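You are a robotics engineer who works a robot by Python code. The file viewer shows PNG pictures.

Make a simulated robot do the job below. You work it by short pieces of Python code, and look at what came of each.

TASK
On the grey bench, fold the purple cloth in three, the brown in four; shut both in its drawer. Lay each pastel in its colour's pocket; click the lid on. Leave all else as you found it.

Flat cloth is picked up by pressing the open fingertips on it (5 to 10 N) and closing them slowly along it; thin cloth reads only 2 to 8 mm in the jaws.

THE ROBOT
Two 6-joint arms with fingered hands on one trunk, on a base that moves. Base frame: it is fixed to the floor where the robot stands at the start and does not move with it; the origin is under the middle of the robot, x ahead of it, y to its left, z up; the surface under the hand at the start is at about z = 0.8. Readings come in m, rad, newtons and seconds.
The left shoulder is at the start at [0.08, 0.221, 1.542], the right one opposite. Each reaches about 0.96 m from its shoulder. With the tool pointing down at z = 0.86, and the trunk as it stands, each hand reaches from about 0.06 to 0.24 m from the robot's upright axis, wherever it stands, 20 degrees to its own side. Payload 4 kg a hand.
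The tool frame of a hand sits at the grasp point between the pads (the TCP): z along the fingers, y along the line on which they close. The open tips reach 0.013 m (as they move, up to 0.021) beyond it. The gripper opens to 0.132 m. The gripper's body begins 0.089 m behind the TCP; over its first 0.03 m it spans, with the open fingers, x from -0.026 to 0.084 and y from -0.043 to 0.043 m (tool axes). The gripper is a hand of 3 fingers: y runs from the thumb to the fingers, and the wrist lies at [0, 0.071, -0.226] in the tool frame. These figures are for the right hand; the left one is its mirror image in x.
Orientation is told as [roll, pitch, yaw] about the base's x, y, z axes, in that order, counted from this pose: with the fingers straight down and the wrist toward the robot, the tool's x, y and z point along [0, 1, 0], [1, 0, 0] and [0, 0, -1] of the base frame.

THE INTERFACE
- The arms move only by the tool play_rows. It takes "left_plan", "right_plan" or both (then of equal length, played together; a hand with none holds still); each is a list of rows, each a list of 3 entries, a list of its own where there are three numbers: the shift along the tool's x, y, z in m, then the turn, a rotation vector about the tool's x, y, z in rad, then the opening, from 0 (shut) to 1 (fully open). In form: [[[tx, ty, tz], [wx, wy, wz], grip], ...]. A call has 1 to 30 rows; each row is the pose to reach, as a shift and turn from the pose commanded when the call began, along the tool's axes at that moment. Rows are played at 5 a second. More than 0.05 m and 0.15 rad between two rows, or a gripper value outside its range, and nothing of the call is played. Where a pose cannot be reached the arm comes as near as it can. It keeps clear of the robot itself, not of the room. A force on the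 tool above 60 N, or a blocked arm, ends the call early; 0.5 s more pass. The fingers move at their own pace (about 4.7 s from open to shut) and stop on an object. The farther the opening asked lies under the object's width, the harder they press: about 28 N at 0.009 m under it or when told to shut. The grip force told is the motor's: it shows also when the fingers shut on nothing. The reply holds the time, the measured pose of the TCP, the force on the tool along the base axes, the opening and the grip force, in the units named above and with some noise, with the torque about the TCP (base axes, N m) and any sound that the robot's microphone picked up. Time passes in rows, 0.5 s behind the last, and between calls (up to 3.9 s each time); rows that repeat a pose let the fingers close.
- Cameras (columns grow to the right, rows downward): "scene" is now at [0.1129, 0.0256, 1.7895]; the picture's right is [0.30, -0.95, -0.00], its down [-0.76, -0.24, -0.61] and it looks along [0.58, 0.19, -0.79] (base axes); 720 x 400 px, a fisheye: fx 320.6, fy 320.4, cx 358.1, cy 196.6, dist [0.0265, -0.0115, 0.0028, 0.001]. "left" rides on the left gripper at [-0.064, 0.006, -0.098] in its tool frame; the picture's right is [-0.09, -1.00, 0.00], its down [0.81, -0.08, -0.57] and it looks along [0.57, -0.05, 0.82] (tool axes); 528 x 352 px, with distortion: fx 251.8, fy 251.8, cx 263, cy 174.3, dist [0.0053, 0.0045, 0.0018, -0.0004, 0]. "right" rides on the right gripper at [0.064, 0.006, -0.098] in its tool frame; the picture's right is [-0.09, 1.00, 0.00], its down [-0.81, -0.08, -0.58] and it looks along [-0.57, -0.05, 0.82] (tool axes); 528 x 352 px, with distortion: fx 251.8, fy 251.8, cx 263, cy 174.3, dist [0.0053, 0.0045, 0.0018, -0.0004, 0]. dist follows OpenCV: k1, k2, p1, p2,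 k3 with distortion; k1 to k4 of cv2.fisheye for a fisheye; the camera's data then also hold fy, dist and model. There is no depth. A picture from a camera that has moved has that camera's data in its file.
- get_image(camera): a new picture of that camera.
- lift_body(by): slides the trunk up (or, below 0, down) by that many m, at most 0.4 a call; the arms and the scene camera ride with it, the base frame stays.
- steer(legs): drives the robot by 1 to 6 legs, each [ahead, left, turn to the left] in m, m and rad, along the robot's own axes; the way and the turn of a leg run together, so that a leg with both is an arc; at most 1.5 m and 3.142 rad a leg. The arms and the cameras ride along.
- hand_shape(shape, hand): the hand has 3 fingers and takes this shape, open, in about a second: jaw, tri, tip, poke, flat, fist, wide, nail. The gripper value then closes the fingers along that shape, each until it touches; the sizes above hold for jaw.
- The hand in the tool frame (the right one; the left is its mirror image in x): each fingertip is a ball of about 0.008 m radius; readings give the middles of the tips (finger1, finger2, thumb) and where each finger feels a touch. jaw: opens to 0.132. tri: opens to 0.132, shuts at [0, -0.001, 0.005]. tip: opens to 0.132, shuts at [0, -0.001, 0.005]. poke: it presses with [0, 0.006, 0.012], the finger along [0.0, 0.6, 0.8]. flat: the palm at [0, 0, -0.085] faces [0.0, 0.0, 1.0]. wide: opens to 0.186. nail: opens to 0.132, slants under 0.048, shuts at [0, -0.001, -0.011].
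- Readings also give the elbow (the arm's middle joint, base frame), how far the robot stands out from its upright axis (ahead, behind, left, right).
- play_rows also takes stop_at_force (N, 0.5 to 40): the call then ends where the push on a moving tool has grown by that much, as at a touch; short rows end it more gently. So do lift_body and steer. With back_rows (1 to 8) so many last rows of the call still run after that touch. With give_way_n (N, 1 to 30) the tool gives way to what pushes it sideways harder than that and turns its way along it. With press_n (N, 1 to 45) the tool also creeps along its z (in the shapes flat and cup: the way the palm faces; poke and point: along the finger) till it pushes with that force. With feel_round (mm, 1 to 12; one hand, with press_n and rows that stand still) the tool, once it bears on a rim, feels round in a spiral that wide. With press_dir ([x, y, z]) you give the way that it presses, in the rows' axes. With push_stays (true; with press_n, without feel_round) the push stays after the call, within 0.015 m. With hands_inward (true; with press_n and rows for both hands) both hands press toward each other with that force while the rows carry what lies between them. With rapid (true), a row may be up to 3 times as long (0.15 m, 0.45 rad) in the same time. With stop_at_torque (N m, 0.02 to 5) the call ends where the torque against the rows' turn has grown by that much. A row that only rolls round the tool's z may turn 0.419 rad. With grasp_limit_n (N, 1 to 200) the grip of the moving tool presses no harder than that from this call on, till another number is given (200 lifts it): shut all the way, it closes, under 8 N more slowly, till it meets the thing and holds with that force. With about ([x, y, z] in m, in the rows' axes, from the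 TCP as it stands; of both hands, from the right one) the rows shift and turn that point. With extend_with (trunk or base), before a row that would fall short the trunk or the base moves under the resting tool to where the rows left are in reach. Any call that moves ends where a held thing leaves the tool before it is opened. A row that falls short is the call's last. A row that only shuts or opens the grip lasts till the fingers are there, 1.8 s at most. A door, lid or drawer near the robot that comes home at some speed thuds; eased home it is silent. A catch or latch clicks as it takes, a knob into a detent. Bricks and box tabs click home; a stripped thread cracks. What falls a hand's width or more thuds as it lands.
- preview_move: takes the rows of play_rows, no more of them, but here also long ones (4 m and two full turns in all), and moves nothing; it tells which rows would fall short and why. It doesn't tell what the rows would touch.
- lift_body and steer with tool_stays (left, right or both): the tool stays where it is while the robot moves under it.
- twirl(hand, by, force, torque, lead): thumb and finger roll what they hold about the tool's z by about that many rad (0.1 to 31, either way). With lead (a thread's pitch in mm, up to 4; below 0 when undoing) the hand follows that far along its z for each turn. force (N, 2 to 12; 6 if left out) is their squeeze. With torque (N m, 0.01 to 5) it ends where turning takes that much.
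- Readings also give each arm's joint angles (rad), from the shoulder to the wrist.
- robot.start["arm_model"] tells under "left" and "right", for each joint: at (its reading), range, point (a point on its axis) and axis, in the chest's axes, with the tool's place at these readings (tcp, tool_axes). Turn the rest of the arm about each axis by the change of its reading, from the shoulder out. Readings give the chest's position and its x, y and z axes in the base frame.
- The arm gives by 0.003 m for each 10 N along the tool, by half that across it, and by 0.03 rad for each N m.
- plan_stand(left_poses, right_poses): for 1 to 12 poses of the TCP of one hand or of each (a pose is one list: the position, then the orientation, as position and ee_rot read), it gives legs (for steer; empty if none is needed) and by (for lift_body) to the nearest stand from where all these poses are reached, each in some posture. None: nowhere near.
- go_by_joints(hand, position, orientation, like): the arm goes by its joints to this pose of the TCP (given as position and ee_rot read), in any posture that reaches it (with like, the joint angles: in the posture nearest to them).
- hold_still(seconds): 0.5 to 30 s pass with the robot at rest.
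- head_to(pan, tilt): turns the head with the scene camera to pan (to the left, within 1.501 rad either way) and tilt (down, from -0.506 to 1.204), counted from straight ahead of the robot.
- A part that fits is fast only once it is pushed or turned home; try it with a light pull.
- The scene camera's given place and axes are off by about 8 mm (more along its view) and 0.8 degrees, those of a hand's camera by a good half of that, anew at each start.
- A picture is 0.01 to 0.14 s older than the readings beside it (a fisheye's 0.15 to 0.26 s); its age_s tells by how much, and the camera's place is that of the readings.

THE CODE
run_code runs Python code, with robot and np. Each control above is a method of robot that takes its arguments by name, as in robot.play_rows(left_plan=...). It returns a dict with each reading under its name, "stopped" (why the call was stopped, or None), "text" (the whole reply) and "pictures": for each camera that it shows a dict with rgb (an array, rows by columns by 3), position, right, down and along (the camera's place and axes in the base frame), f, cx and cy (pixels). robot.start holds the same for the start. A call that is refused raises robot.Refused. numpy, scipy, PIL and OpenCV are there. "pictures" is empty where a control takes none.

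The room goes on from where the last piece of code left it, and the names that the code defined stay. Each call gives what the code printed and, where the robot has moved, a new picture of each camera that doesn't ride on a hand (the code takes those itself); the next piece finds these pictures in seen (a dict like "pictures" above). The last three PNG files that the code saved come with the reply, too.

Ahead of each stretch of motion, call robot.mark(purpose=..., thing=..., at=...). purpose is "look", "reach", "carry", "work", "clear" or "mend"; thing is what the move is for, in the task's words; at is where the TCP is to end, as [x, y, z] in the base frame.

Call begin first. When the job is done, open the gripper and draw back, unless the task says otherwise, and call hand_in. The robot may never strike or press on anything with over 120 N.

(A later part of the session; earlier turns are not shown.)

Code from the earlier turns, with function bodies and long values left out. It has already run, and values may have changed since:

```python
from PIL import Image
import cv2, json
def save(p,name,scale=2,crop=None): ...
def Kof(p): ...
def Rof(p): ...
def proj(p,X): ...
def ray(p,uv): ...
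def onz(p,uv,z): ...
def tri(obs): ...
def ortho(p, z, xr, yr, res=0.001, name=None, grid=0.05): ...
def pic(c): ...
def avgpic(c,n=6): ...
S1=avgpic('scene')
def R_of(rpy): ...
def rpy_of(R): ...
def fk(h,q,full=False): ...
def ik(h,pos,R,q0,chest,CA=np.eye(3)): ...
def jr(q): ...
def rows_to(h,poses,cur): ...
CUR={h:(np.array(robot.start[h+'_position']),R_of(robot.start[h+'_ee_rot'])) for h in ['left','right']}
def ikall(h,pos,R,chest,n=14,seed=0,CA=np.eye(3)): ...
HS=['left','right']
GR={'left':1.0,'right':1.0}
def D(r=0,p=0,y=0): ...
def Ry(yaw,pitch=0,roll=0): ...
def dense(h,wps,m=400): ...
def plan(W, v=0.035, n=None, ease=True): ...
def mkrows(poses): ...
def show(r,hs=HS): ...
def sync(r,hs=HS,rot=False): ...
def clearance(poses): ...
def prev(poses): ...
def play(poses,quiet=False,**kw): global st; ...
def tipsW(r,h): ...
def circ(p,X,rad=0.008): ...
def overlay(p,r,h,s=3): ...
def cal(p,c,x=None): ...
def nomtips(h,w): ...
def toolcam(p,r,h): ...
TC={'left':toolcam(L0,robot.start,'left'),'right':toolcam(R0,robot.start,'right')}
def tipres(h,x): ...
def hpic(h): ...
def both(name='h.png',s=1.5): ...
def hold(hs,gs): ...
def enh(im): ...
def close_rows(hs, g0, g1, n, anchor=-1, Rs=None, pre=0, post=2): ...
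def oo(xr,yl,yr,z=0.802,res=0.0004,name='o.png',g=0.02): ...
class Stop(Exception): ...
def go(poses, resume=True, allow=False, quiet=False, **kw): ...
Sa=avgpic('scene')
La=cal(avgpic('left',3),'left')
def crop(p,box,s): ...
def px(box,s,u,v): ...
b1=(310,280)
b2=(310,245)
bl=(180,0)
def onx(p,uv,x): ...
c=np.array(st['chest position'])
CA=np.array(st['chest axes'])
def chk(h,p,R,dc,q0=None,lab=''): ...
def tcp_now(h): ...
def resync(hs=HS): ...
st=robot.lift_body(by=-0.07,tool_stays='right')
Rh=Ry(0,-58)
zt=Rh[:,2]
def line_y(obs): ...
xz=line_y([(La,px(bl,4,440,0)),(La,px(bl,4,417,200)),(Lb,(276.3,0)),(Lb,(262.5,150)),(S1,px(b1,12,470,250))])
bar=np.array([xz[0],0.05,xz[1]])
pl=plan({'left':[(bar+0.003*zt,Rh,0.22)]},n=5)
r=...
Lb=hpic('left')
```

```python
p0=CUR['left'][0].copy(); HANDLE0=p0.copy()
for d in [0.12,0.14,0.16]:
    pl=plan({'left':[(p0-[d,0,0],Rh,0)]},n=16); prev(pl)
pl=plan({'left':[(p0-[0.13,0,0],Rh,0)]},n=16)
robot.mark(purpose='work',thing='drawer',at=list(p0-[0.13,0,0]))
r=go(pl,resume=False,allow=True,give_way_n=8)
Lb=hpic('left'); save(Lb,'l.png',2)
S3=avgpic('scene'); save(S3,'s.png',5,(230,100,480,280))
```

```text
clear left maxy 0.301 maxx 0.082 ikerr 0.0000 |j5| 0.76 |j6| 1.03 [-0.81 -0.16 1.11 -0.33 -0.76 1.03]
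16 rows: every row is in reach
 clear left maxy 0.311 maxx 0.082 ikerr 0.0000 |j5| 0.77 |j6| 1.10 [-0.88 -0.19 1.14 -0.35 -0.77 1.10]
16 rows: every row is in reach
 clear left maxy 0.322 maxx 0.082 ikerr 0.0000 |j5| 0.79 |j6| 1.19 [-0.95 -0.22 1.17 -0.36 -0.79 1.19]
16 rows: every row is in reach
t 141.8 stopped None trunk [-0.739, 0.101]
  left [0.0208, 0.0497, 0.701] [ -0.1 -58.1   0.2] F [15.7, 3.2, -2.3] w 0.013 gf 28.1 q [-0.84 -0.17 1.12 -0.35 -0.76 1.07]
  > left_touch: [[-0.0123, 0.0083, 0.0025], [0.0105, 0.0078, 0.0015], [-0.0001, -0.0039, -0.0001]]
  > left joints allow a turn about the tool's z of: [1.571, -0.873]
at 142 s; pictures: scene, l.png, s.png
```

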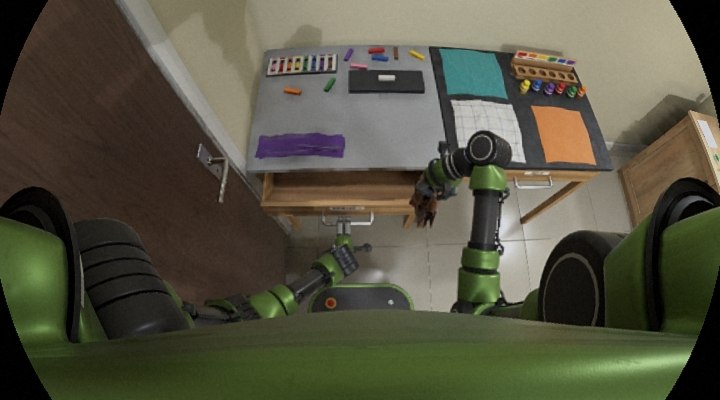

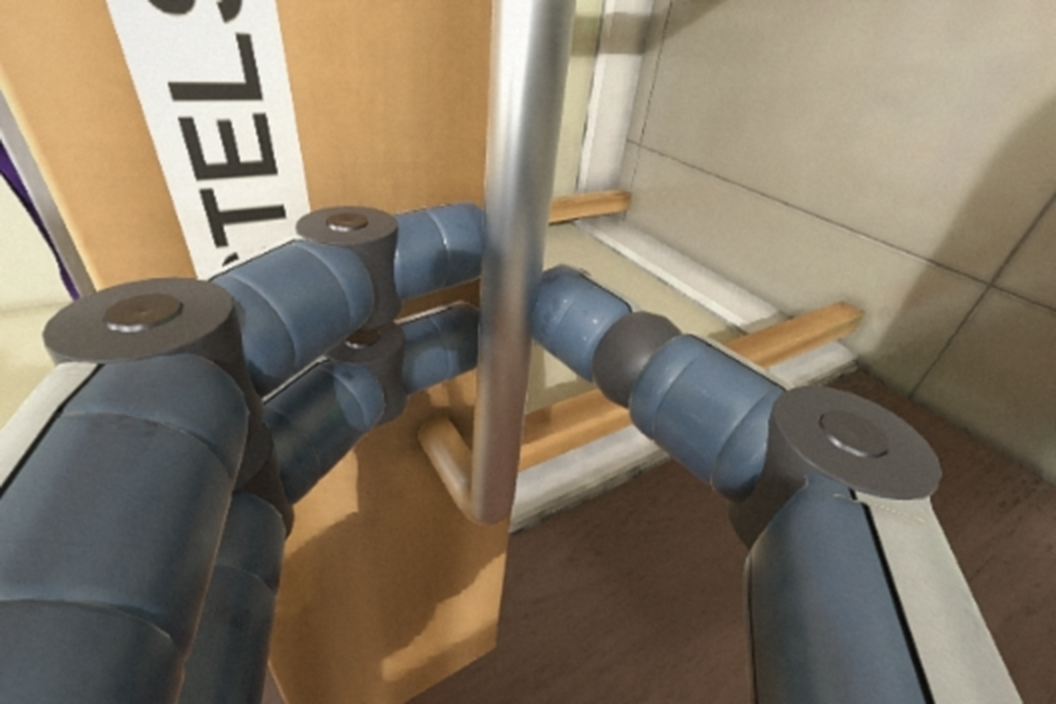

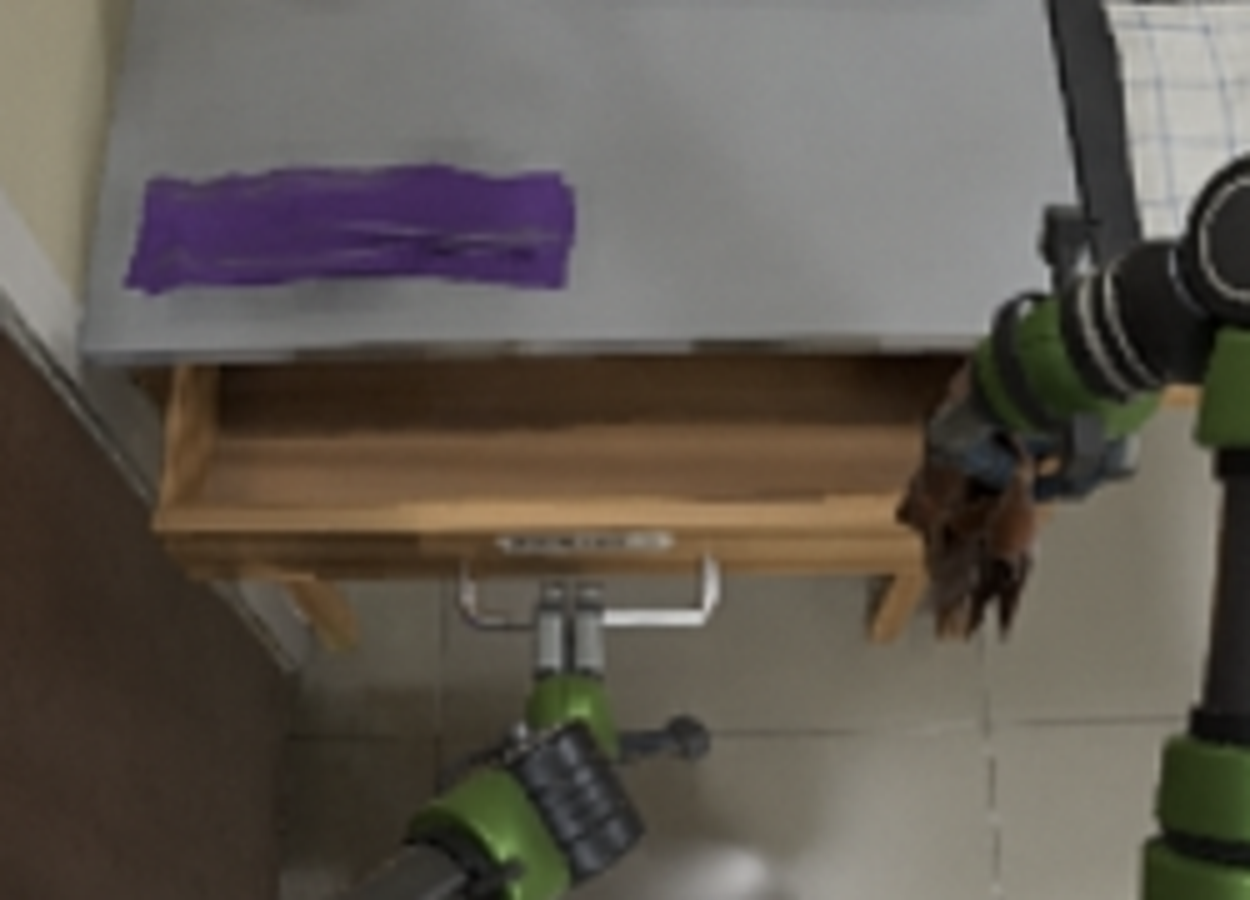

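```python
p0=CUR['left'][0].copy()
for d in [0.07,0.09,0.11]:
    pl=plan({'left':[(p0-[d,0,0],Rh,0)]},n=12); prev(pl)
    pl=plan({'left':[(p0-[d,0,0],Ry(0,-46),0)]},n=12); prev(pl)
```

```text
clear left maxy 0.340 maxx -0.042 ikerr 0.0000 |j5| 0.83 |j6| 1.35 [-1.10 -0.26 1.20 -0.38 -0.83 1.35]
12 rows: every row is in reach
 clear left maxy 0.336 maxx -0.042 ikerr 0.0000 |j5| 0.98 |j6| 1.05 [-0.93 -0.27 1.31 -0.10 -0.98 0.99]
12 rows: every row is in reach
 clear left maxy 0.349 maxx -0.043 ikerr 0.0000 |j5| 0.85 |j6| 1.45 [-1.20 -0.28 1.21 -0.39 -0.85 1.45]
12 rows: every row is in reach
 clear left maxy 0.347 maxx -0.043 ikerr 0.0000 |j5| 0.98 |j6| 1.07 [-1.01 -0.29 1.33 -0.11 -0.98 1.07]
12 rows: every row is in reach
 clear left maxy 0.356 maxx -0.043 ikerr 0.0000 |j5| 0.88 |j6| 1.55 [-1.30 -0.30 1.22 -0.40 -0.88 1.55]
12 rows: every row is in reach
 clear left maxy 0.358 maxx -0.043 ikerr 0.0000 |j5| 0.98 |j6| 1.16 [-1.10 -0.32 1.34 -0.11 -0.98 1.16]
12 rows: every row is in reach
at 142 s; pictures: scene
```

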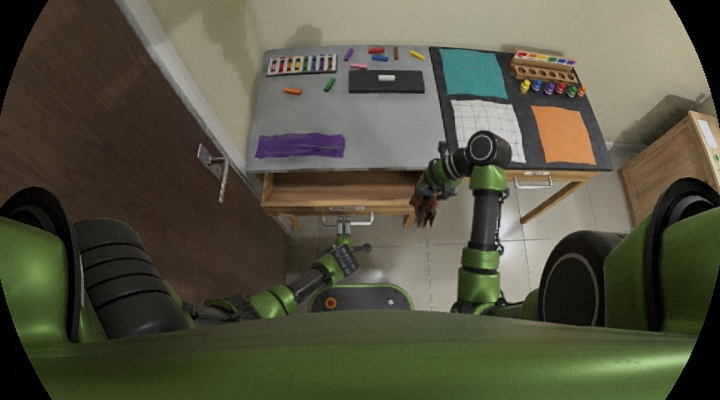

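```python
robot.mark(purpose='work',thing='drawer',at=list(p0-[0.105,0,0]))
pl=plan({'left':[(p0-[0.108,0,0],Ry(0,-54),0)]},n=14)
r=go(pl,resume=False,allow=True,give_way_n=8,stop_at_force=22)
print(r['stands out'],r['left_elbow'])
S3=avgpic('scene'); save(S3,'s.png',5,(230,100,480,280)); ortho(S3,0.772,(-0.15,0.35),(-0.35,0.4),0.0006,'o.png')
```

```text
t 146.9 stopped None trunk [-0.739, 0.101]
  left [-0.0877, 0.0497, 0.7009] [  0.1 -54.3   0.1] F [15.8, 2.5, -2.0] w 0.0122 gf 28.2 q [-1.25 -0.31 1.27 -0.31 -0.90 1.44]
  > left_touch: [[-0.0115, 0.0085, 0.003], [0.0106, 0.0092, 0.0035], [0.0, -0.003, 0.0006]]
  > left joints allow a turn about the tool's z of: [2.094, -0.698]
[0.48, 0.29, 0.38, 0.32] [-0.313, 0.294, 1.118]
at 147 s; pictures: scene, s.png, o.png
```

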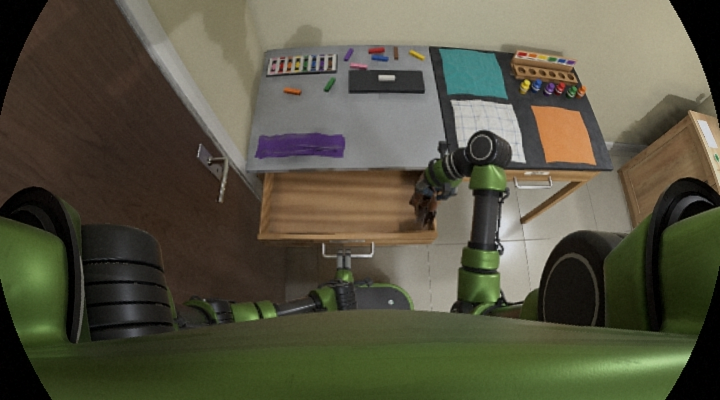

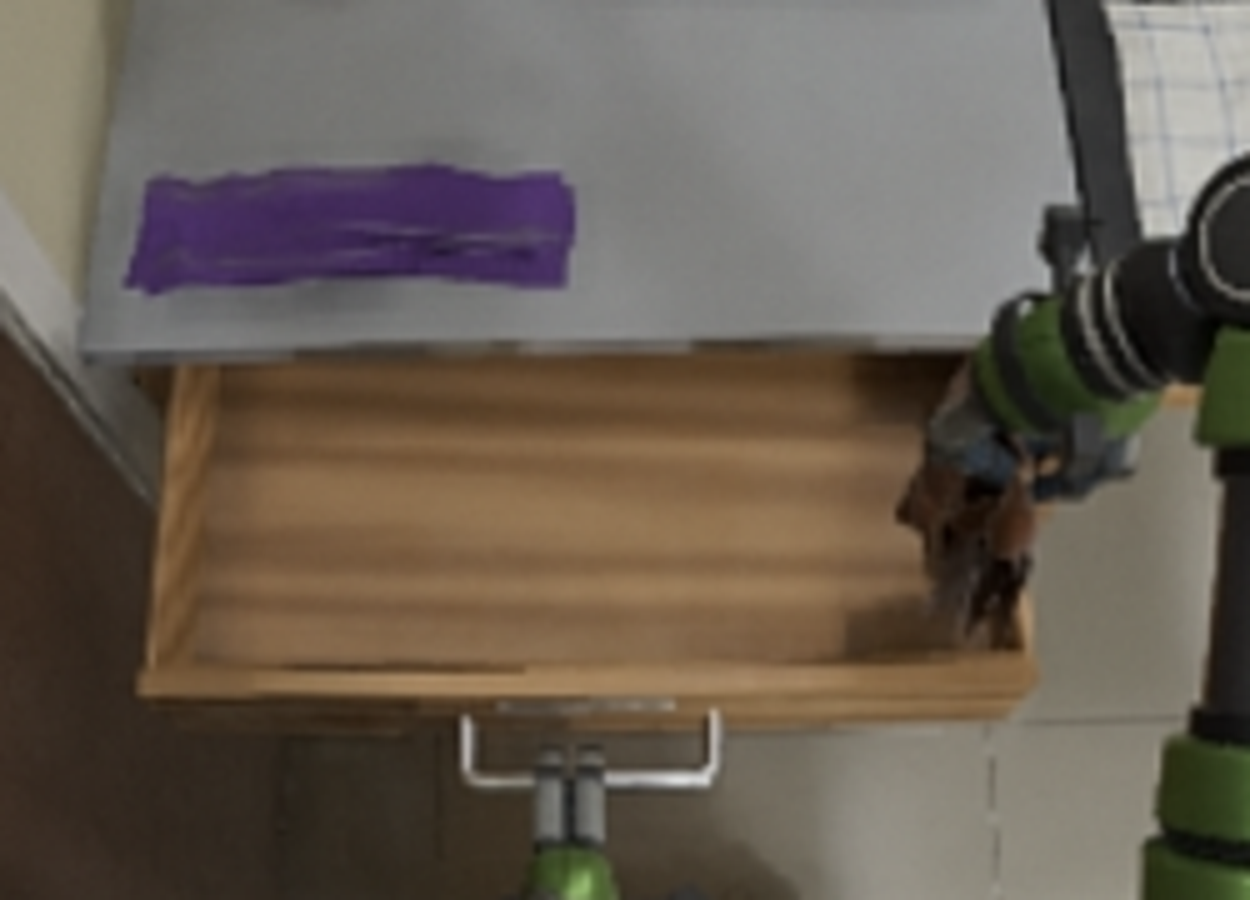

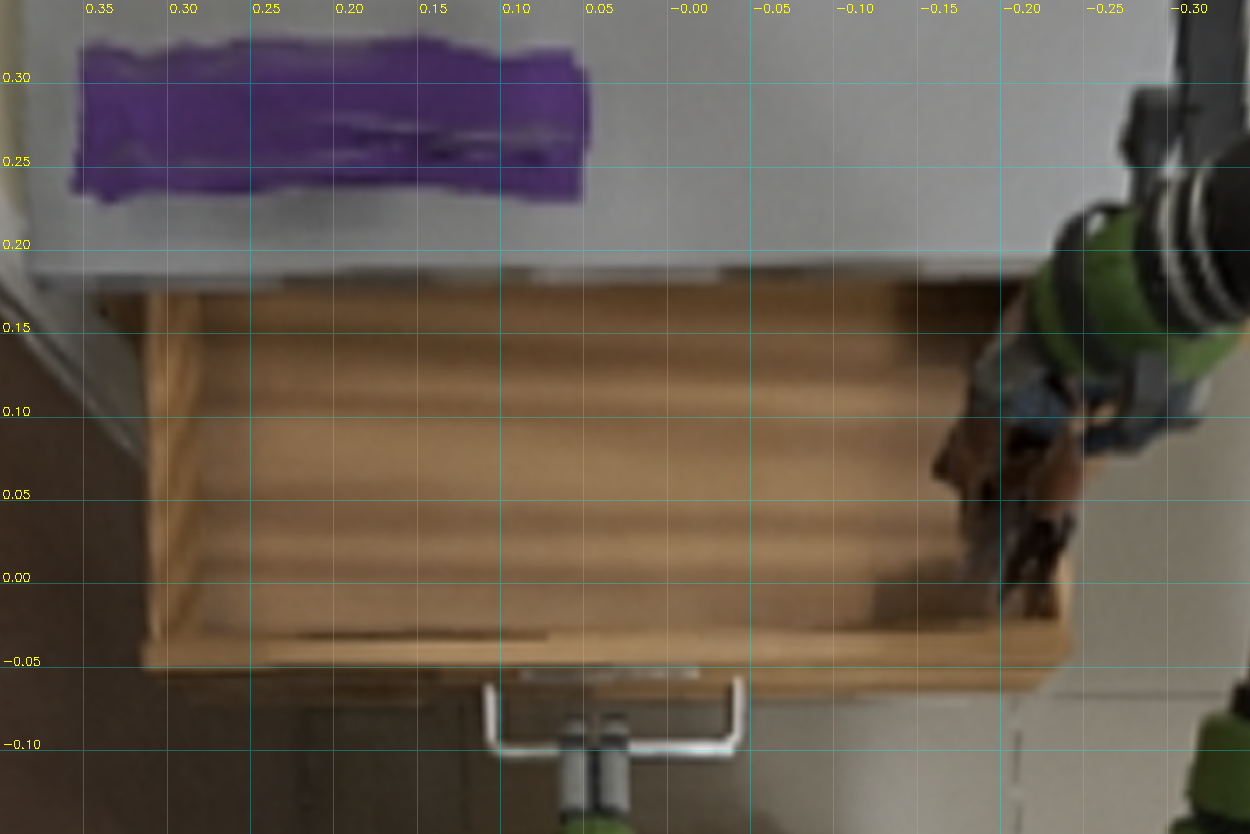

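```python
c=np.array(st['chest position']);CA=np.array(st['chest axes']); z3=np.zeros(3)
chk('left',[-0.0877,0.05,0.701],Ry(0,-54),z3)
for p,pt,yw in [([-0.104,0.05,0.713],-54,0),([-0.104,0.05,0.713],-45,0),([-0.104,0.085,0.713],-45,0),([-0.104,0.02,0.713],-45,0),([-0.10,0.05,0.72],-38,0),([-0.10,0.05,0.76],-30,0),([-0.10,0.1,0.76],-30,0),([-0.09,0.1,0.80],-20,0),([-0.09,0.05,0.80],-15,0),([-0.05,0.1,0.82],-20,0),([-0.1,0.0,0.80],-20,0),([-0.1,0.05,0.80],-20,-30)]:
    chk('left',p,Ry(yw,pt),z3,lab=str(pt))
```

```text
left [-0.088  0.05   0.701] ok [-1.23 -0.31 1.27 -0.29 -0.90 1.40] elb [-0.316  0.293  1.118] wr [-0.229  0.05   0.891]
-54 left [-0.104  0.05   0.713] ok [-1.31 -0.34 1.34 -0.29 -0.95 1.48] elb [-0.313  0.308  1.121] wr [-0.245  0.05   0.903]
-45 left [-0.104  0.05   0.713] ok [-1.15 -0.35 1.42 -0.09 -1.03 1.20] elb [-0.328  0.306  1.121] wr [-0.214  0.05   0.923]
-45 left [-0.104  0.085  0.713] ok [-1.06 -0.42 1.46 -0.09 -1.00 1.11] elb [-0.348  0.325  1.129] wr [-0.214  0.085  0.923]
-45 left [-0.104  0.02   0.713] ok [-1.21 -0.29 1.37 -0.09 -1.05 1.25] elb [-0.315  0.286  1.116] wr [-0.214  0.02   0.923]
-38 left [-0.1   0.05  0.72] ok [-1.01 -0.35 1.48 0.03 -1.15 1.00] elb [-0.339  0.299  1.121] wr [-0.183  0.05   0.941]
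-30 left [-0.1   0.05  0.76] ok [-0.89 -0.36 1.65 0.14 -1.40 0.86] elb [-0.352  0.297  1.123] wr [-0.152  0.05   0.991]
-30 left [-0.1   0.1   0.76] ok [-0.72 -0.45 1.71 0.12 -1.39 0.69] elb [-0.388  0.306  1.133] wr [-0.152  0.1    0.991]
-20 left [-0.09  0.1   0.8 ] ok [-0.57 -0.39 1.81 0.19 -1.71 0.57] elb [-0.381  0.279  1.125] wr [-0.101  0.1    1.036]
-15 left [-0.09  0.05  0.8 ] ok [-0.68 -0.27 1.72 0.28 -1.79 0.70] elb [-0.34   0.261  1.115] wr [-0.08   0.05   1.036]
-20 left [-0.05  0.1   0.82] ok [-0.48 -0.31 1.81 0.17 -1.81 0.50] elb [-0.36   0.258  1.118] wr [-0.061  0.1    1.056]
-20 left [-0.1  0.   0.8] ok [-0.89 -0.24 1.69 0.27 -1.68 0.89] elb [-0.322  0.26   1.113] wr [-0.111 -0.     1.036]
-20 left [-0.1   0.05  0.8 ] ok [-0.88 -0.28 1.72 -0.00 -1.87 0.42] elb [-0.332  0.272  1.116] wr [-0.12   0.015  1.033]
at 147 s; pictures: none, as the robot has not moved
```

```python
resync()
p0=CUR['left'][0]
robot.mark(purpose='clear',thing='drawer',at=[-0.104,0.02,0.713])
pl={'left':[(p0+[0.003,0,0],CUR['left'][1],0.1),(p0+[0.004,0,0],CUR['left'][1],0.16),(p0+[0.004,0,0],CUR['left'][1],0.2),(p0+[0.003,-0.002,0.001],Ry(0,-53),0.24),(p0+[0.0,-0.006,0.003],Ry(0,-52),0.26)]}
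sv=(dict(CUR),dict(GR)); CUR['left']=pl['left'][-1][:2]; GR['left']=0.26
p2=plan({'left':[([-0.106,0.018,0.716],Ry(0,-46),0.26),([-0.11,0.01,0.765],Ry(0,-32),0.26),([-0.08,0.03,0.835],Ry(-8,-24),0.3),([0.06,0.15,0.875],Ry(-50,-16),0.45),([0.21,0.27,0.87],Ry(-90,-8),0.5)]},v=0.04)
CUR.update(sv[0]);GR.update(sv[1])
pl['left']+=p2['left']; n=len(pl['left']); print(n)
pr=plan({'right':[([0.06,-0.165,0.95],Ry(-45,-17),0),([0.072,-0.15,0.94],Ry(0,-22),0),([0.072,-0.155,0.94],Ry(45,-15),0),([0.072,-0.175,0.94],Ry(90,0),0)]},n=n-4)
print(len(pr['right']))
pl['right']=[(CUR['right'][0],CUR['right'][1],0)]*(n-len(pr['right']))+pr['right']
if len(pl['right'])>n: pl['left']+= [pl['left'][-1]]*(len(pl['right'])-n)
ok=prev(pl)
q=chk('right',[0.072,-0.175,0.84],Ry(90,0),np.array([0,0,-0.1]),q0=[0,0,0,1.8,-0.7,-1.6,-1.5])
q=chk('right',[0.072,-0.08,0.72],Ry(90,0,-30),np.array([0,0,-0.1]),q0=q)
```

```text
27
29
 clear left maxy 0.356 maxx 0.234 ikerr 0.0089 |j5| 2.01 |j6| 1.45 [-0.04 0.24 1.33 -0.71 -1.49 -1.45]
 clear right maxy -0.049 maxx 0.127 ikerr 0.0396 |j5| 2.01 |j6| 1.69 [-0.31 0.01 1.83 -0.73 -1.97 -1.51]
29 rows: left hand would fall short: row 15, 16, 17, 18, 19 (row 15: joint 5 at its end (1 is at the shoulder); short by 0.005 m and 0.017 rad; another posture of the arm reaches the last pose; with extend_with the robot looks for a place from which the rows are in reach)
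right hand would fall short: row 8, 9, 10, 11, 12, 13, 14, 15, 16, 17, 18, 19, 20, 21, 22, 23, 24, 25, 26, 27, 28, 29 (row 8: joint 5 at its end (1 is at the shoulder); short by 0.006 m and 0.14 rad; another posture of the arm reaches the last pose; with extend_with the robot looks for a place from which the rows are in reach)
 right [ 0.072 -0.175  0.84 ] ok [-0.31 0.01 1.83 -0.73 -1.97 -1.51] elb [-0.251 -0.208  1.012] wr [ 0.072 -0.104  1.066]
 right [ 0.072 -0.08   0.72 ] ok [-0.72 0.42 0.71 -0.89 -2.00 -0.85] elb [-0.15  -0.099  1.059] wr [0.072 0.094 0.88 ]
at 147 s; pictures: scene
```

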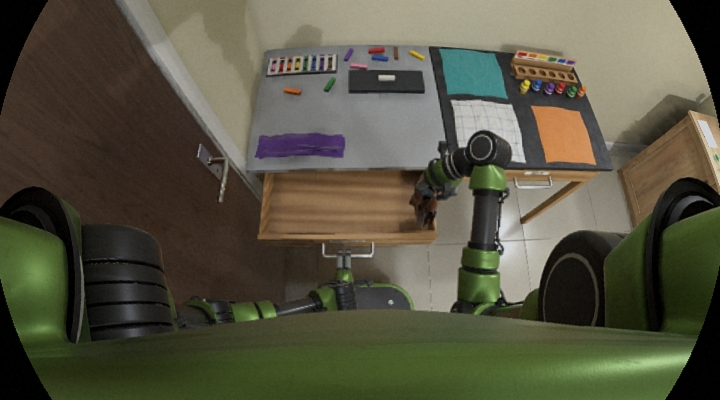

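```python
def minpitch(h,p,yaw,roll=0,dc=z3,lim=1.92,q0=None,start=0):
    c=np.array(st['chest position']);CA=np.array(st['chest axes'])
    q=np.array(st[h+'_joint angles']) if q0 is None else q0
    q=np.array([q[0],q[1],0,q[3],(-0.7 if h=='right' else 0.7)*np.sin(np.radians(yaw))*(1 if h=='right' else 1)*(1 if h=='right' else 1),-1.6,np.radians(yaw)*(-1 if h=='right' else 1)])
    for pt in range(start,-70,-2):
        q1,e=ik(h,p,Ry(yaw,pt,roll),q,c+dc,CA)
        if e<3e-4 and abs(q1[5])<lim and q1[3]>0.35: return pt,q1
    return None,q1
for yw,z in [(-45,0.92),(0,0.88),(0,0.86),(45,0.86),(90,0.86),(90,0.83)]:
    pt,q=minpitch('right',[0.072,-0.15,z],yw); print(yw,z,pt,jr(q))
for dz in [0,-0.04,-0.08]:
  for y,z,ro in [(-0.175,0.82,-8),(-0.13,0.77,-18),(-0.08,0.72,-25)]:
    pt,q=minpitch('right',[0.072,y,z],90,ro,np.array([0,0,dz])); print(dz,y,z,ro,pt,jr(q))
for p,yw in [([-0.08,0.03,0.835],-8),([-0.01,0.09,0.86],-30),([0.06,0.15,0.87],-50)]:
    pt,q=minpitch('left',p,yw); print(p,yw,pt,jr(q))
```

```text
-45 0.92 -20 [-0.07 -0.12 1.92 0.51 -1.91 0.91]
0 0.88 -28 [-0.22 -0.15 1.83 0.05 -1.89 0.23]
0 0.86 -24 [-0.21 -0.10 1.74 0.06 -1.91 0.22]
45 0.86 -22 [-0.36 -0.09 1.71 -0.41 -1.90 -0.41]
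90 0.86 0 [-0.37 0.02 1.58 -0.67 -1.83 -1.30]
90 0.83 0 [-0.37 0.03 1.48 -0.66 -1.76 -1.24]
0 -0.175 0.82 -8 0 [-0.39 0.05 1.39 -0.78 -1.77 -1.21]
0 -0.13 0.77 -18 0 [-0.56 0.25 0.92 -0.82 -1.78 -0.92]
0 -0.08 0.72 -25 None [-0.96 0.37 0.21 -1.01 -1.56 0.68]
-0.04 -0.175 0.82 -8 0 [-0.39 0.03 1.53 -0.80 -1.85 -1.30]
-0.04 -0.13 0.77 -18 0 [-0.56 0.19 1.13 -0.85 -1.88 -1.04]
-0.04 -0.08 0.72 -25 -6 [-0.72 0.50 0.41 -0.81 -1.75 -0.56]
-0.08 -0.175 0.82 -8 -2 [-0.40 0.01 1.68 -0.83 -1.92 -1.36]
-0.08 -0.13 0.77 -18 -12 [-0.62 0.06 1.40 -0.93 -1.92 -0.96]
-0.08 -0.08 0.72 -25 -20 [-0.78 0.24 0.93 -0.91 -1.92 -0.54]
[-0.08, 0.03, 0.835] -8 -18 [-0.77 -0.24 1.80 0.20 -1.89 0.68]
[-0.01, 0.09, 0.86] -30 -28 [-0.63 -0.26 1.87 -0.19 -1.90 0.15]
[0.06, 0.15, 0.87] -50 -22 [-0.38 -0.13 1.77 -0.46 -1.91 -0.48]
at 147 s; pictures: none, as the robot has not moved
```

```python
p0=CUR['left'][0]
pl={'left':[(p0+[0.003,0,0],CUR['left'][1],0.1),(p0+[0.004,0,0],CUR['left'][1],0.16),(p0+[0.004,0,0],CUR['left'][1],0.2),(p0+[0.003,-0.002,0.001],Ry(0,-53),0.24),(p0+[0.0,-0.006,0.003],Ry(0,-52),0.26)]}
sv=(dict(CUR),dict(GR)); CUR['left']=pl['left'][-1][:2]; GR['left']=0.26
p2=plan({'left':[([-0.106,0.018,0.716],Ry(0,-46),0.26),([-0.11,0.01,0.765],Ry(0,-34),0.26),([-0.08,0.03,0.835],Ry(-8,-30),0.3),([0.06,0.15,0.865],Ry(-50,-25),0.45),([0.21,0.27,0.87],Ry(-90,-8),0.5)]},n=25)
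CUR.update(sv[0]);GR.update(sv[1])
pl['left']+=p2['left']; n=len(pl['left']); print(n)
pr=plan({'right':[([0.058,-0.16,0.905],Ry(-45,-20),0),([0.068,-0.145,0.862],Ry(0,-27),0),([0.072,-0.15,0.86],Ry(45,-24),0),([0.072,-0.175,0.875],Ry(90,-2),0)]},n=n)
print(len(pr['right']))
pl['right']=pr['right']
if len(pl['right'])>n: pl['left']+= [pl['left'][-1]]*(len(pl['right'])-n)
if prev(pl):
    robot.mark(purpose='carry',thing='brown cloth',at=[0.072,-0.175,0.875])
    r=go(pl)
    Ra=hpic('right'); a,b=both()
    S3=avgpic('scene'); save(S3,'s.png',5,(230,100,480,280))
```

```text
30
30
 clear left maxy 0.359 maxx 0.234 ikerr 0.0000 |j5| 1.91 |j6| 1.45 [-0.04 0.24 1.33 -0.71 -1.49 -1.45]
 clear right maxy -0.045 maxx 0.119 ikerr 0.0000 |j5| 1.90 |j6| 1.68 [-0.32 -0.02 1.67 -0.69 -1.81 -1.35]
30 rows: every row is in reach
t 153.2 stopped None trunk [-0.739, 0.101]
  left [0.2063, 0.2697, 0.8692] [  7.7  -0.2 -90.1] F [0.5, -0.8, -0.8] w 0.0644 gf 0.0 q [-0.04 0.23 1.35 -0.70 -1.50 -1.45]
  right [0.0715, -0.1762, 0.8752] [-2.   0.2 89.7] F [0.5, -0.3, -0.1] w 0.0112 gf 27.7 q [-0.32 -0.03 1.69 -0.69 -1.81 -1.35]
  > left joints allow a turn about the tool's z of: [1.396, -1.047]
  > right joints allow a turn about the tool's z of: [0.349, -1.571]
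at 156 s; pictures: scene, h.png, s.png
```

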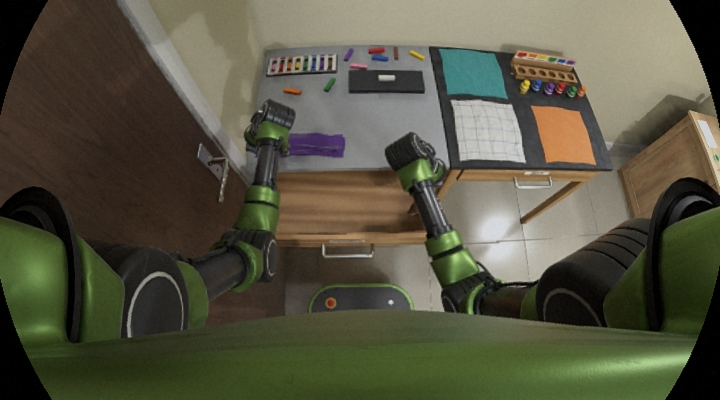

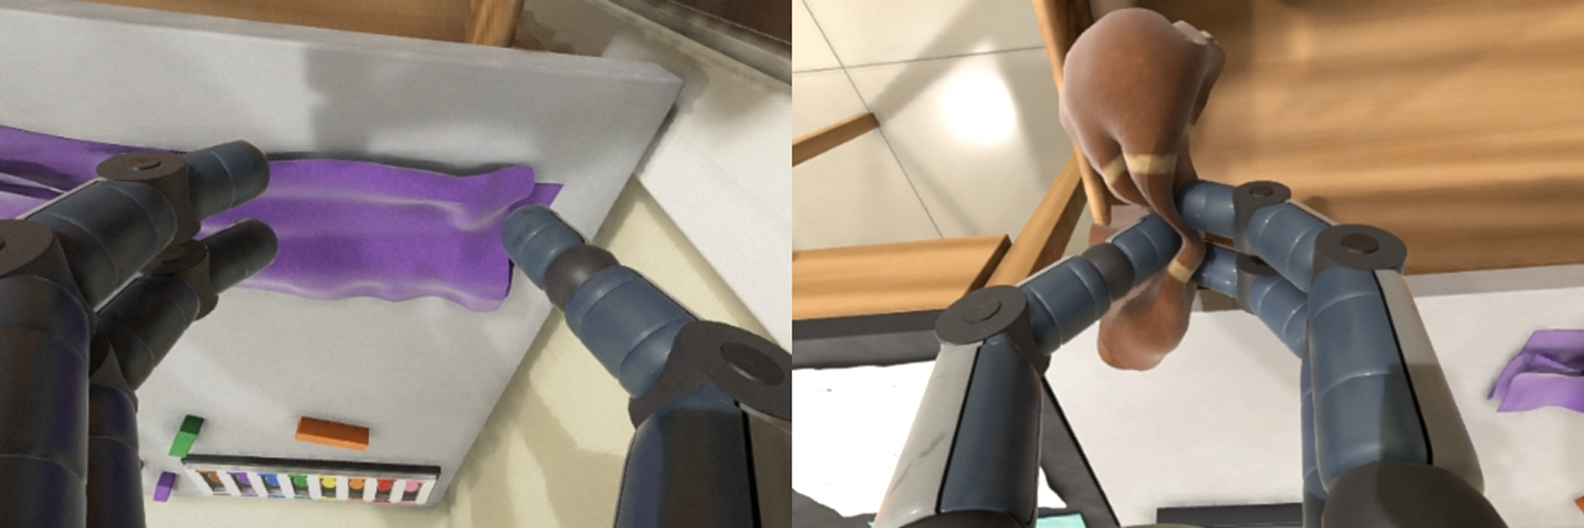

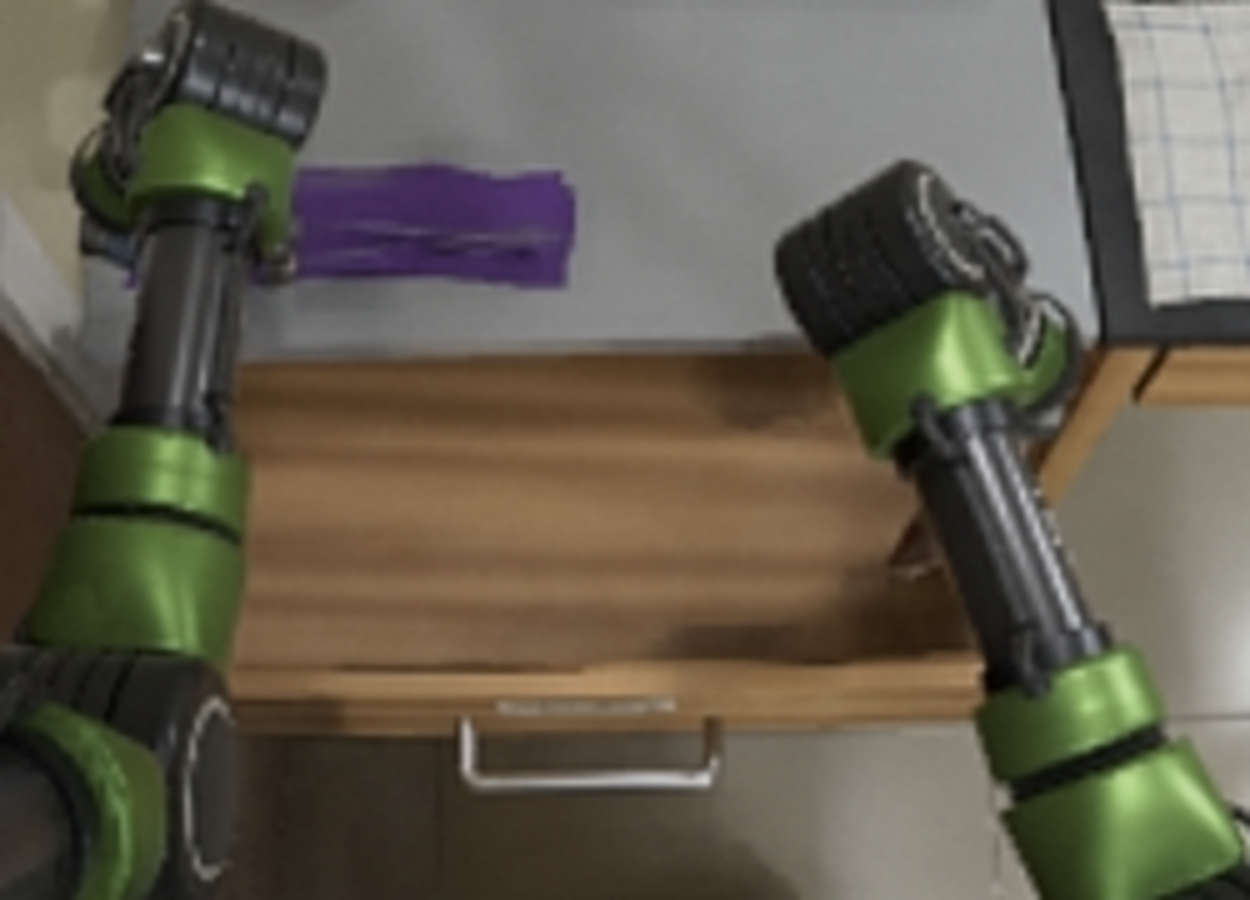

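```python
robot.mark(purpose='carry',thing='brown cloth',at=[0.072,-0.066,0.722])
st=robot.lift_body(by=-0.05,tool_stays='left'); show(st); resync()
b0=hpic('right')
pl=plan({'right':[([0.072,-0.16,0.812],Ry(90,-2,-6),0),([0.072,-0.115,0.772],Ry(90,-4,-14),0),([0.072,-0.066,0.722],Ry(90,-5,-21),0)]},n=14)
if prev(pl): r=go(pl,resume=False,allow=True)
b=hpic('right'); Image.fromarray(cv2.resize(np.hstack([b0['rgb'],b['rgb']]),None,fx=1.5,fy=1.5,interpolation=cv2.INTER_CUBIC)).save('r.png')
S3=avgpic('scene'); ortho(S3,0.70,(-0.1,0.3),(-0.3,0.35),0.0005,'o.png')
```

```text
t 157.7 stopped None trunk [-0.689, 0.151]
  left [0.2061, 0.27, 0.8697] [  7.8  -0.2 -90. ] F [0.5, -0.4, -0.4] w 0.0644 gf 0.0 q [-0.04 0.22 1.51 -0.70 -1.61 -1.55]
  right [0.0715, -0.1766, 0.8254] [-2.   0.2 89.7] F [1.0, -0.5, -0.2] w 0.0112 gf 28.4 q [-0.32 -0.03 1.69 -0.69 -1.81 -1.35]
 clear right maxy 0.136 maxx 0.120 ikerr 0.0000 |j5| 1.88 |j6| 1.34 [-0.72 0.40 0.67 -0.79 -1.81 -0.69]
14 rows: every row is in reach
t 162.0 stopped None trunk [-0.689, 0.151]
  right [0.0698, -0.0652, 0.7222] [-5.1 20.9 88.5] F [0.7, -1.1, 0.0] w 0.0112 gf 28.1 q [-0.73 0.37 0.72 -0.79 -1.83 -0.70]
  > right joints allow a turn about the tool's z of: [3.84, -2.094]
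at 164 s; pictures: scene, r.png, o.png
```

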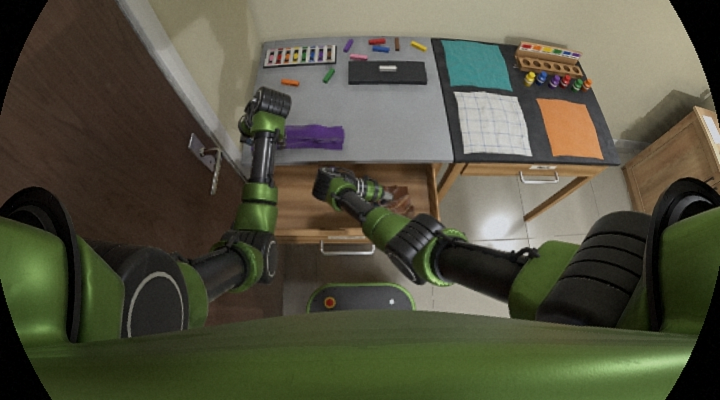

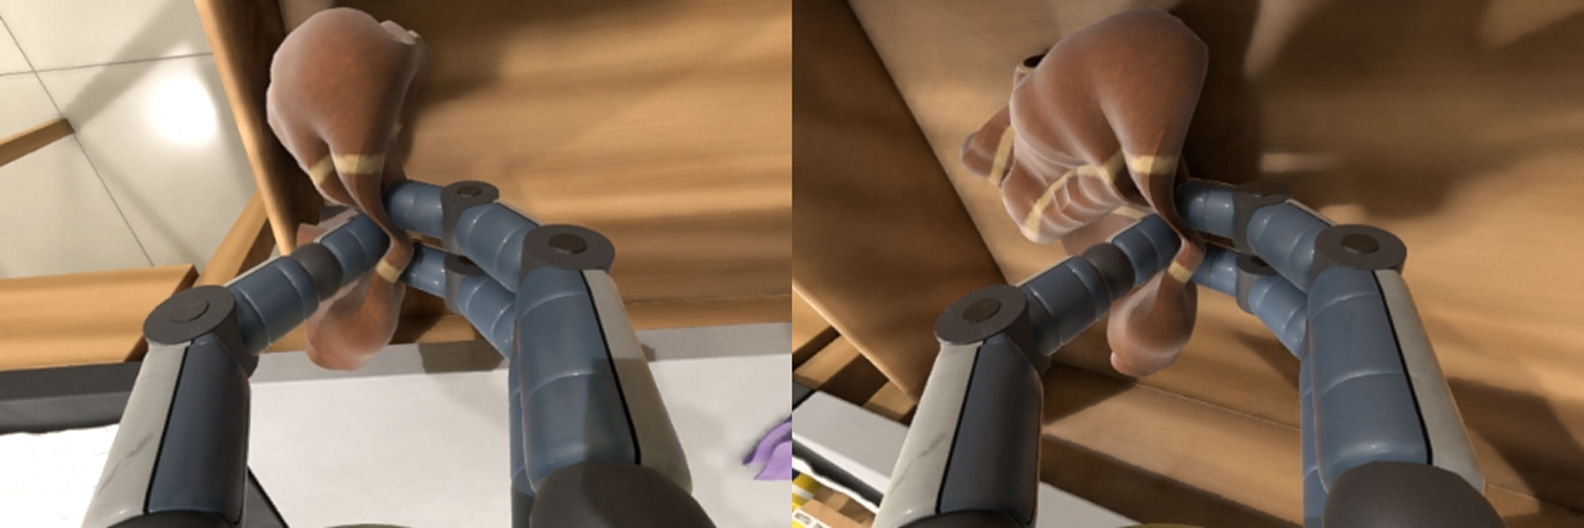

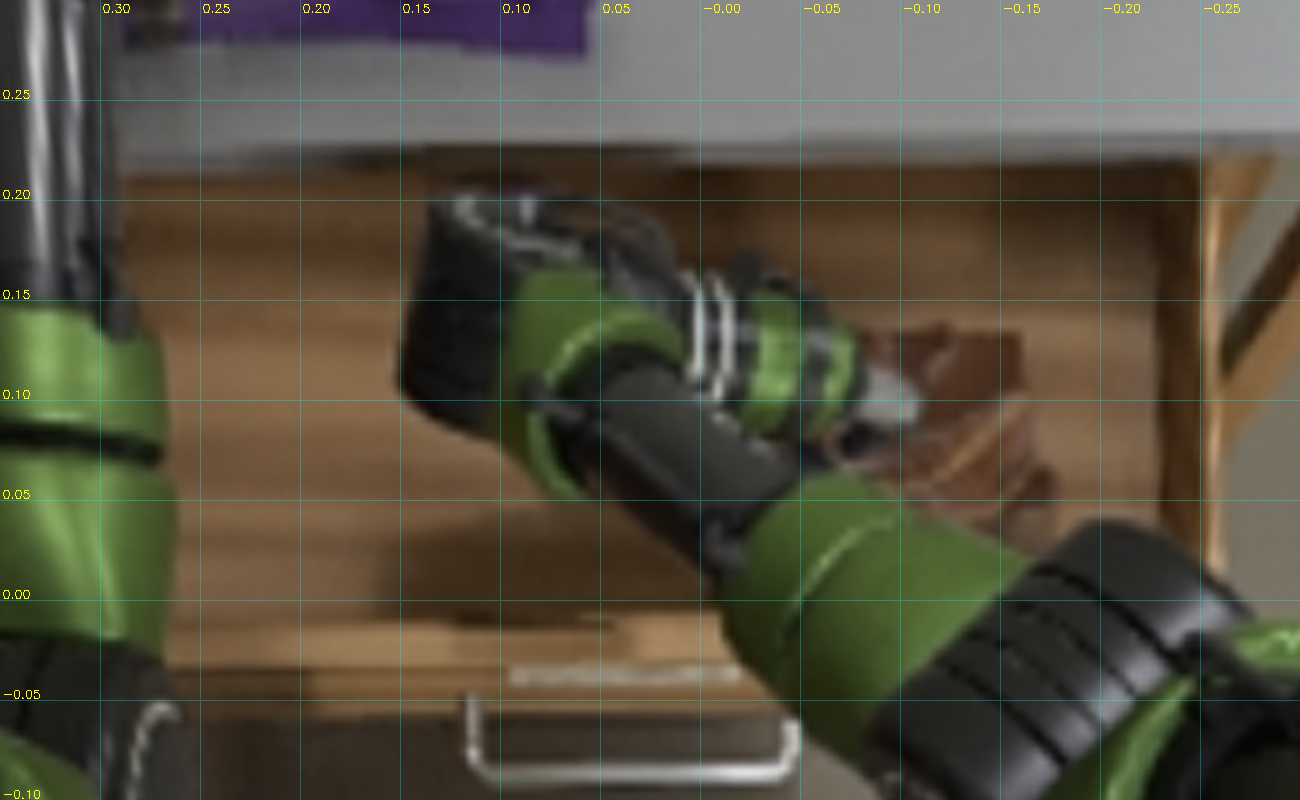

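```python
def line_x(obs):
    A=[];B=[]
    for p,uv in obs:
        d=ray(p,uv)[0]; n=np.array([d[2],-d[1]]); n/=np.linalg.norm(n); A.append(n); B.append(n@p['position'][[1,2]])
    return np.linalg.lstsq(np.array(A),np.array(B),rcond=None)[0]
print('right floor edge',line_x([(b,((850-792)/1.5,0)),(b,((1003-792)/1.5,280/1.5)),(b0,(292/1.5,200/1.5)),(S3,tuple(proj(S3,[0.15,-0.229,0.70])[0]))]))
b=cal(avgpic('right',4),'right'); save(b,'r.png',4,(80,0,340,270))
save(S3,'s.png',10,(350,165,450,245))
```

```text
right floor edge [-0.247  0.669]
at 166 s; pictures: r.png, s.png
```

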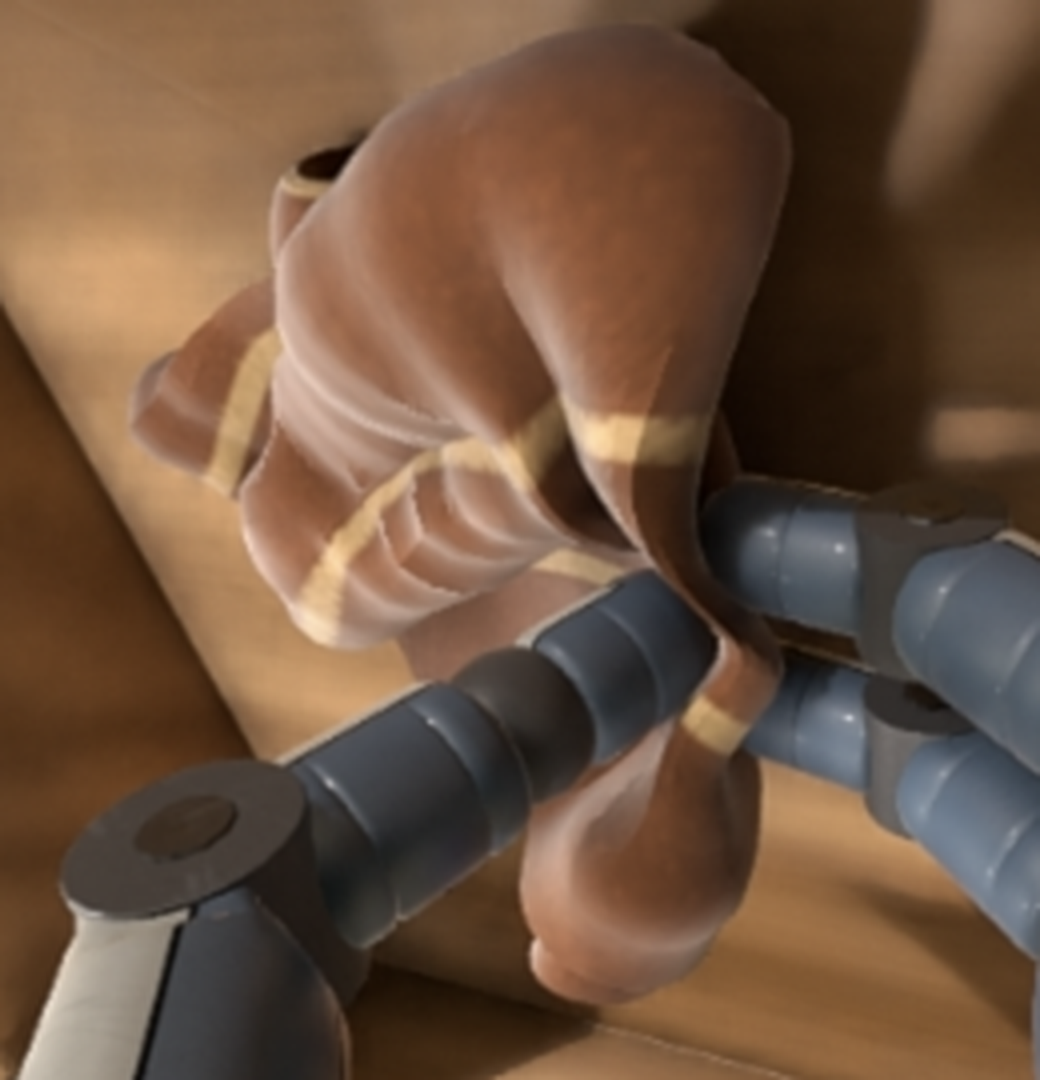

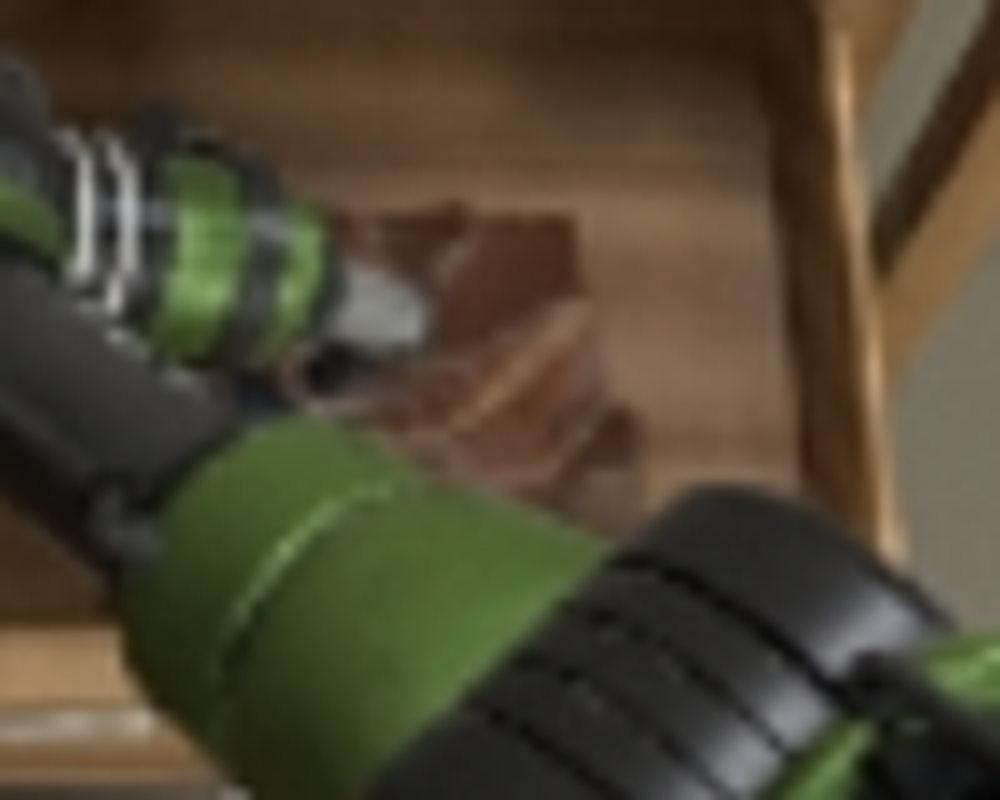

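```python
robot.mark(purpose='mend',thing='brown cloth',at=[0.068,-0.09,0.712])
X=0.068
pl=plan({'right':[([X,-0.12,0.81],Ry(90,-4,-8),0),([X,-0.19,0.895],Ry(90,-8,8),0),([X,-0.262,0.895],Ry(90,-8,12),0),([X,-0.275,0.845],Ry(90,-6,6),0),([X,-0.235,0.822],Ry(90,-6,-4),0),([X,-0.175,0.795],Ry(90,-6,-12),0)]},v=0.028)
if prev(pl): r=go(pl,resume=False,allow=True)
b0=hpic('right'); save(b0,'r.png',2)
S3=avgpic('scene'); save(S3,'s.png',8,(370,150,500,260))
```

```text
clear right maxy 0.133 maxx 0.111 ikerr 0.0000 |j5| 1.90 |j6| 1.69 [-0.45 -0.01 1.51 -0.86 -1.81 -1.15]
21 rows: every row is in reach
t 170.1 stopped None trunk [-0.689, 0.151]
  right [0.0667, -0.175, 0.7941] [-5.8 11.6 89.1] F [0.2, -1.0, 0.0] w 0.0112 gf 28.1 q [-0.45 -0.02 1.52 -0.86 -1.81 -1.16]
  > right joints allow a turn about the tool's z of: [0.349, -1.745]
at 170 s; pictures: scene, r.png, s.png
```

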